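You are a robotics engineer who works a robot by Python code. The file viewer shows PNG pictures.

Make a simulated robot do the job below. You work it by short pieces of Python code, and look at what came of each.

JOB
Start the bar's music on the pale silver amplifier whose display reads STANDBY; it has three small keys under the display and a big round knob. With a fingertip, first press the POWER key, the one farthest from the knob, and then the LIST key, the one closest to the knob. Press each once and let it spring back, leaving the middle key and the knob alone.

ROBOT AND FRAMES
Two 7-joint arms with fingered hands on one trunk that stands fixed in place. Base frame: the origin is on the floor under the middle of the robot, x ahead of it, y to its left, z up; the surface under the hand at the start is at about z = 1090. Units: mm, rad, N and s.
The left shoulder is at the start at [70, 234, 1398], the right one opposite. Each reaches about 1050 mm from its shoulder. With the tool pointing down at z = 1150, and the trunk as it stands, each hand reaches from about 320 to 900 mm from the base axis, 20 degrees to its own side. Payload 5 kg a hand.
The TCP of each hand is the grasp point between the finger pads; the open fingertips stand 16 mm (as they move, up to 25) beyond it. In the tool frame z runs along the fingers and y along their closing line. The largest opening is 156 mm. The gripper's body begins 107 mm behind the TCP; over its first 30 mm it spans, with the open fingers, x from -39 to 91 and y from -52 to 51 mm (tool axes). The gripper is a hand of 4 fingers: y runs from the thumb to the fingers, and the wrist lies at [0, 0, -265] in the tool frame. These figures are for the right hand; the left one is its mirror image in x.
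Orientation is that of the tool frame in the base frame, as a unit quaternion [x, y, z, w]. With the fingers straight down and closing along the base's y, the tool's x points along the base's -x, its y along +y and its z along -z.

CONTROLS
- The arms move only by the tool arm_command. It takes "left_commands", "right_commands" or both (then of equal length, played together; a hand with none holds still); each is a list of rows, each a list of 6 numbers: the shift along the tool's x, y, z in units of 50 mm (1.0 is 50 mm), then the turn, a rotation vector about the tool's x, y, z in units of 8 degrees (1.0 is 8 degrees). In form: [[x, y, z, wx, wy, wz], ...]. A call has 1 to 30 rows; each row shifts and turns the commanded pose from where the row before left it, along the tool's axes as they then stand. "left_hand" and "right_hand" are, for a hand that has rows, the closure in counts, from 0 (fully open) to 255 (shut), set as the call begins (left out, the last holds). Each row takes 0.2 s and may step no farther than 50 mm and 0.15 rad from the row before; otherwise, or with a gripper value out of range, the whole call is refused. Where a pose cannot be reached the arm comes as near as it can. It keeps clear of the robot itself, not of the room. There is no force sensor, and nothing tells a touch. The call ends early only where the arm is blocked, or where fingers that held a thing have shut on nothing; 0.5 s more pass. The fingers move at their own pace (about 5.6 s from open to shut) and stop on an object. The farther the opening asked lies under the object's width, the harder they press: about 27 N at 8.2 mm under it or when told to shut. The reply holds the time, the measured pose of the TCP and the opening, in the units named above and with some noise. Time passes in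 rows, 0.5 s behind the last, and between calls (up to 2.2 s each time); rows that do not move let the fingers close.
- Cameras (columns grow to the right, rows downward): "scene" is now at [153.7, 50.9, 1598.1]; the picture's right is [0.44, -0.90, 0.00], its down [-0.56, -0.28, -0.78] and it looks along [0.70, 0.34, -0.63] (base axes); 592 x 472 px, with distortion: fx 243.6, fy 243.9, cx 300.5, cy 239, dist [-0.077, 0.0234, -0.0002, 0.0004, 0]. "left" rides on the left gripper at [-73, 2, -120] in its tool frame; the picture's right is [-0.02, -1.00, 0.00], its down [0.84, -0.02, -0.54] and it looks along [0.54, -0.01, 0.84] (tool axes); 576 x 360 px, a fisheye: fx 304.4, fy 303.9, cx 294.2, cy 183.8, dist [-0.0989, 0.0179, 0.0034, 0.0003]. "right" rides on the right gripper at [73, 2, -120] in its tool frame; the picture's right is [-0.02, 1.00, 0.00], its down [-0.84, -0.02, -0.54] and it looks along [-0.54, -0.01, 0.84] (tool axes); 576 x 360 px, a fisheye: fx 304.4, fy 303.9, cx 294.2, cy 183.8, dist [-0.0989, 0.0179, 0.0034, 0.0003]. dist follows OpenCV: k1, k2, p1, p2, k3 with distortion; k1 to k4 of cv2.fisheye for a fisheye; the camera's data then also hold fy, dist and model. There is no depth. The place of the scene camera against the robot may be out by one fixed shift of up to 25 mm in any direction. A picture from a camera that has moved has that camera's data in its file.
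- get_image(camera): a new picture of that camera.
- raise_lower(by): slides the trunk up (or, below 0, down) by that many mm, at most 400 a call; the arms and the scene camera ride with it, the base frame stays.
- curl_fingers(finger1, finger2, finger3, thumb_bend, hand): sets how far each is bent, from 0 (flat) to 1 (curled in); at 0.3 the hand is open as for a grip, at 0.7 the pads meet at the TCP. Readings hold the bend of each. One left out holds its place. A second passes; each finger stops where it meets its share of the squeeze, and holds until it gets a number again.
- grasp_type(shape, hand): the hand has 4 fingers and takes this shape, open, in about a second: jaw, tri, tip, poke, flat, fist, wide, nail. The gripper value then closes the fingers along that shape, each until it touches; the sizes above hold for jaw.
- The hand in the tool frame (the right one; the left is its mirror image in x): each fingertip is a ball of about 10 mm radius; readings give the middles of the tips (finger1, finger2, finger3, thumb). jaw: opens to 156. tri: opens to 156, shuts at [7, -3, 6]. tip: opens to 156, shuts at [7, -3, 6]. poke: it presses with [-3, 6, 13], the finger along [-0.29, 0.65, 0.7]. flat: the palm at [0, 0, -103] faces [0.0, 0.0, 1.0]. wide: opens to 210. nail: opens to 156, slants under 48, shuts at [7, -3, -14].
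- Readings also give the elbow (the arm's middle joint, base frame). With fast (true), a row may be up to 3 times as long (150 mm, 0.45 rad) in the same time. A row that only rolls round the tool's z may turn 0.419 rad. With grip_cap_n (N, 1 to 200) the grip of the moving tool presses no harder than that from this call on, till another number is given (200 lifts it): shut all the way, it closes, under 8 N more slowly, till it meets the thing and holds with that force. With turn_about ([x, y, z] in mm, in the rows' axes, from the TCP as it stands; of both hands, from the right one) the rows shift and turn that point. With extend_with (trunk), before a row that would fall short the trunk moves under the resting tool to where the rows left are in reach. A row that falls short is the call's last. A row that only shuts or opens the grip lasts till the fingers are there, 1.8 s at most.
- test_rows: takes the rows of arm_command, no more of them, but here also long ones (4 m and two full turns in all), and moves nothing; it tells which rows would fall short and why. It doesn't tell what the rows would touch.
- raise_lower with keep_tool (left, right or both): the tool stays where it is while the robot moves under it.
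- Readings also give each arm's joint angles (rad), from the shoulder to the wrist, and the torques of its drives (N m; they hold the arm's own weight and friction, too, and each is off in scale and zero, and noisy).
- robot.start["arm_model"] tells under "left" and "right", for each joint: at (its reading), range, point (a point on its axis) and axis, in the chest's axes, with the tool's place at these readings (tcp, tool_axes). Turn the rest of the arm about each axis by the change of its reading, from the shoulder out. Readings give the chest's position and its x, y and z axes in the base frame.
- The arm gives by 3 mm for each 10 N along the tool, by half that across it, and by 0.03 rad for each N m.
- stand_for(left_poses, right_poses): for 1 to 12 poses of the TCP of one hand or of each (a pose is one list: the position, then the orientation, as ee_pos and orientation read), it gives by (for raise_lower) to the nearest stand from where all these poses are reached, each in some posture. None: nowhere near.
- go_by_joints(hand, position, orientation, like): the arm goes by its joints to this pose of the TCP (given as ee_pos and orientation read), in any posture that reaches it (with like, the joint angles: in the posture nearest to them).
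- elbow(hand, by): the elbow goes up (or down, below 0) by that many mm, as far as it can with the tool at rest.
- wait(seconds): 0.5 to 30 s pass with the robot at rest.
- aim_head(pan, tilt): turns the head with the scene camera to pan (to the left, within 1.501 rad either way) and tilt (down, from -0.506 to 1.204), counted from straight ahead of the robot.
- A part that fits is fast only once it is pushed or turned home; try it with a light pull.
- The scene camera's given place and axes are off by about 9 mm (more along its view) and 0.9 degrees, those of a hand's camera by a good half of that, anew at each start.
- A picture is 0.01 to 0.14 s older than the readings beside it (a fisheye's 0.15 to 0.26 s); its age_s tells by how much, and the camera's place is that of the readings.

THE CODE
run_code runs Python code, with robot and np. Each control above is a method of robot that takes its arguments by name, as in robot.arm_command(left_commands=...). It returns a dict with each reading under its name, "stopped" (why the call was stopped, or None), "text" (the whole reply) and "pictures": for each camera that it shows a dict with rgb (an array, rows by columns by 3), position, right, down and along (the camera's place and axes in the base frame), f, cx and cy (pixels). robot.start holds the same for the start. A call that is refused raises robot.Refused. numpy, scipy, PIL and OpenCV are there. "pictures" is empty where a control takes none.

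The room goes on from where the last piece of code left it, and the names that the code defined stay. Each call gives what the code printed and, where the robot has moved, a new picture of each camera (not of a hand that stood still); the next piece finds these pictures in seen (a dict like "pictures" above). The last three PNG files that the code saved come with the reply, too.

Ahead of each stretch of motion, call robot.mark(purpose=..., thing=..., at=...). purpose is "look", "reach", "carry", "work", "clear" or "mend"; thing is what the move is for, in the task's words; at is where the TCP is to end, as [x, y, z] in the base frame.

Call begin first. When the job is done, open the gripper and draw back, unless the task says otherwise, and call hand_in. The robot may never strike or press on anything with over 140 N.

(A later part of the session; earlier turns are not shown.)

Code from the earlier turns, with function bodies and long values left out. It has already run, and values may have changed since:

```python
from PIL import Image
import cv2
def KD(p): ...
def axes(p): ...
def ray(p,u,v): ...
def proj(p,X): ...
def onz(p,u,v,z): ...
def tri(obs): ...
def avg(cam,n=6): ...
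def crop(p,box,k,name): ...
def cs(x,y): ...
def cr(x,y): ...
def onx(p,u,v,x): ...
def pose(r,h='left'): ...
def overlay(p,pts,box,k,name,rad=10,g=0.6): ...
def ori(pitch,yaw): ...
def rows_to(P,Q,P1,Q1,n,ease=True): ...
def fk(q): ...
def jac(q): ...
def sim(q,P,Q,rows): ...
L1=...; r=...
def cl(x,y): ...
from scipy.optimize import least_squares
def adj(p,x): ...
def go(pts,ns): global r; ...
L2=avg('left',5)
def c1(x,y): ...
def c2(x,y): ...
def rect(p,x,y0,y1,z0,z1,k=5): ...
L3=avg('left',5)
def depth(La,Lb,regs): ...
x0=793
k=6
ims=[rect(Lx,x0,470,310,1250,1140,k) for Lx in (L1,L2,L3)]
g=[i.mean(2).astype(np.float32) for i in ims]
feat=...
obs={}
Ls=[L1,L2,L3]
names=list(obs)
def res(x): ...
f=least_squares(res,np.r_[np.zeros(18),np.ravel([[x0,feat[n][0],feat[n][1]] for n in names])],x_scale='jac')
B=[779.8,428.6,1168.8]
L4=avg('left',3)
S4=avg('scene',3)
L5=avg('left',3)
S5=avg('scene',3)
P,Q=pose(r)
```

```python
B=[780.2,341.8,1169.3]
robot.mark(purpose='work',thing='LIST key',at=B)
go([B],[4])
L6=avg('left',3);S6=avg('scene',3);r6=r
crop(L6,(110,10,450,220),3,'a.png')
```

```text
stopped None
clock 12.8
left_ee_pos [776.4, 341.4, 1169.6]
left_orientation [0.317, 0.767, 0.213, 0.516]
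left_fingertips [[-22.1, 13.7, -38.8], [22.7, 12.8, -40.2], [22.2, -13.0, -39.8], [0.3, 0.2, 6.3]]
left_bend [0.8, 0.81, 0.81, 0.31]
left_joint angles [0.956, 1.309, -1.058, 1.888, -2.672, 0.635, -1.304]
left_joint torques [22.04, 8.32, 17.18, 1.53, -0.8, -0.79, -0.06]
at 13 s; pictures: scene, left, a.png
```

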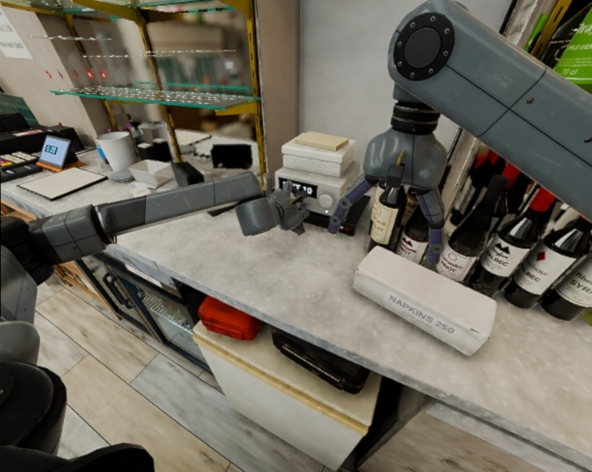

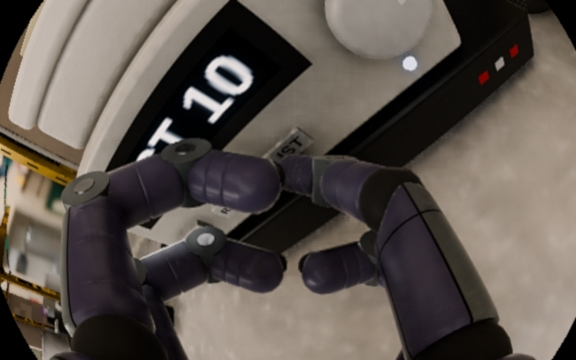

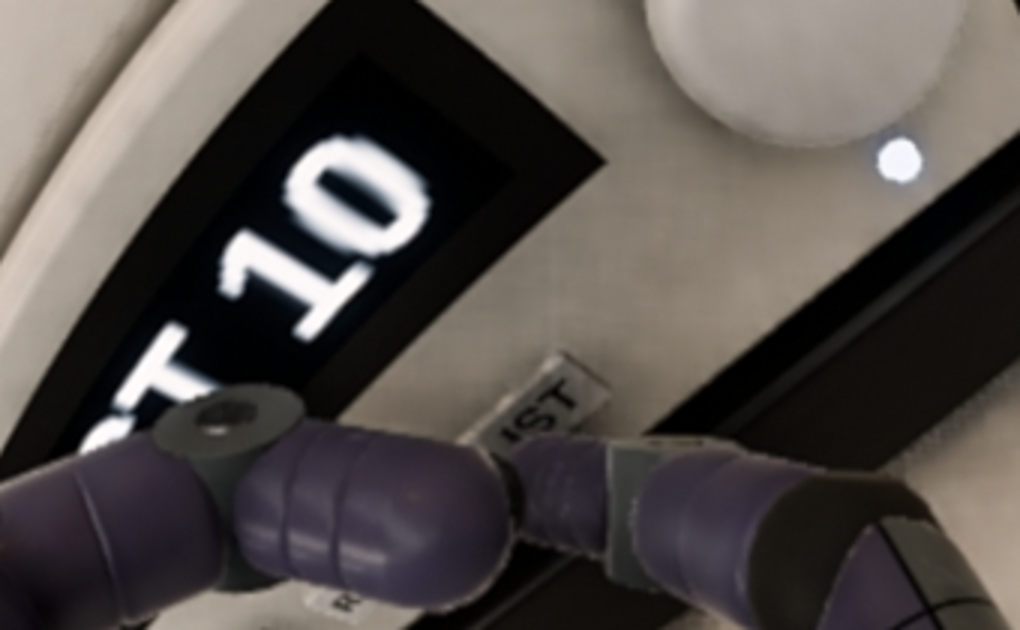

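```python
robot.mark(purpose='clear',thing='amplifier',at=[643,420,1250])
go([[740,341.4,1169.6],[640,420,1250]],[3,6])
r=robot.grasp_type(shape='jaw',hand='left');print(r['left_finger_gap'],r['left_bend'],r['stopped'])
S7=avg('scene',5);L7=avg('left',3)
crop(S7,(255,115,385,245),8,'a.png')
```

```text
stopped None
clock 15.1
left_ee_pos [643.0, 420.1, 1249.2]
left_orientation [0.317, 0.767, 0.214, 0.516]
left_fingertips [[-22.1, 13.7, -38.8], [22.7, 12.8, -40.2], [22.2, -13.0, -39.8], [0.3, 0.2, 6.3]]
left_bend [0.8, 0.81, 0.81, 0.31]
left_joint angles [0.916, 1.876, -0.988, 2.203, -2.393, 0.431, -1.312]
left_joint torques [10.49, 10.42, 13.99, -0.56, 0.12, -0.77, -0.04]
151.9 [0.3, 0.31, 0.31, 0.31] None
at 16 s; pictures: scene, left, a.png
```

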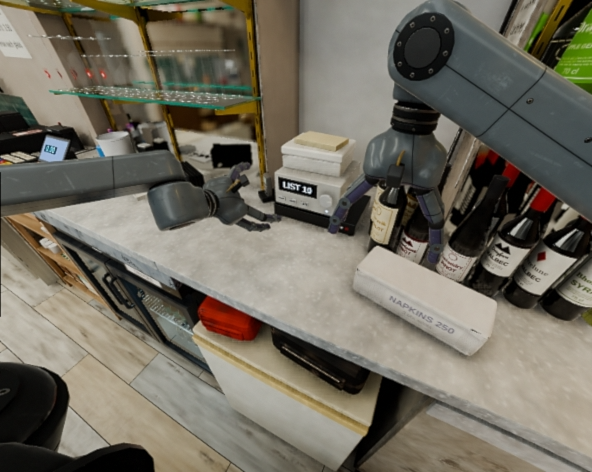

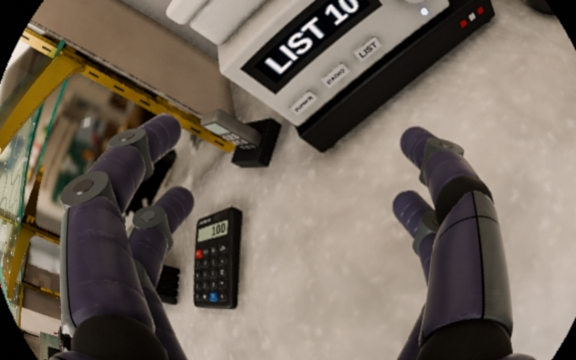

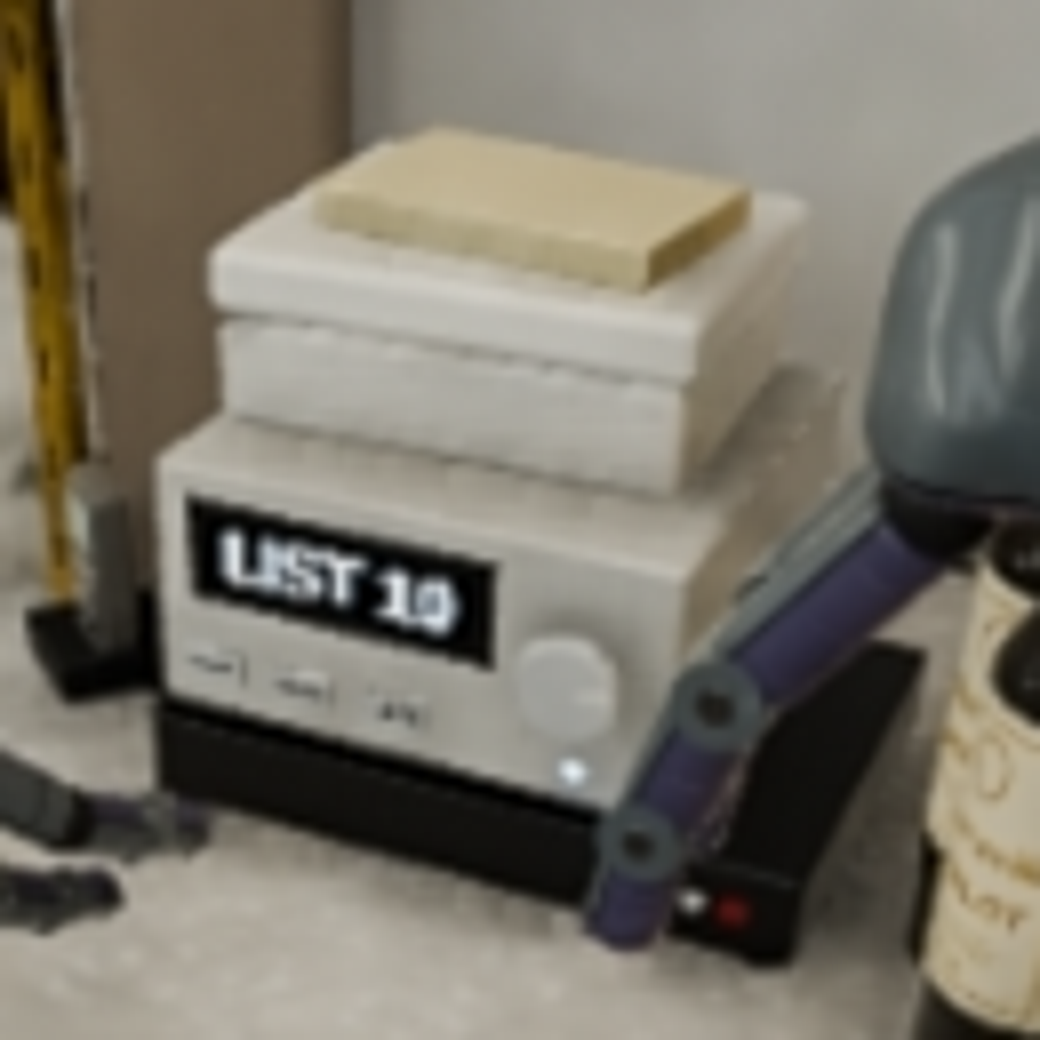

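Request:
hand_in()

```text
Handed in.
```

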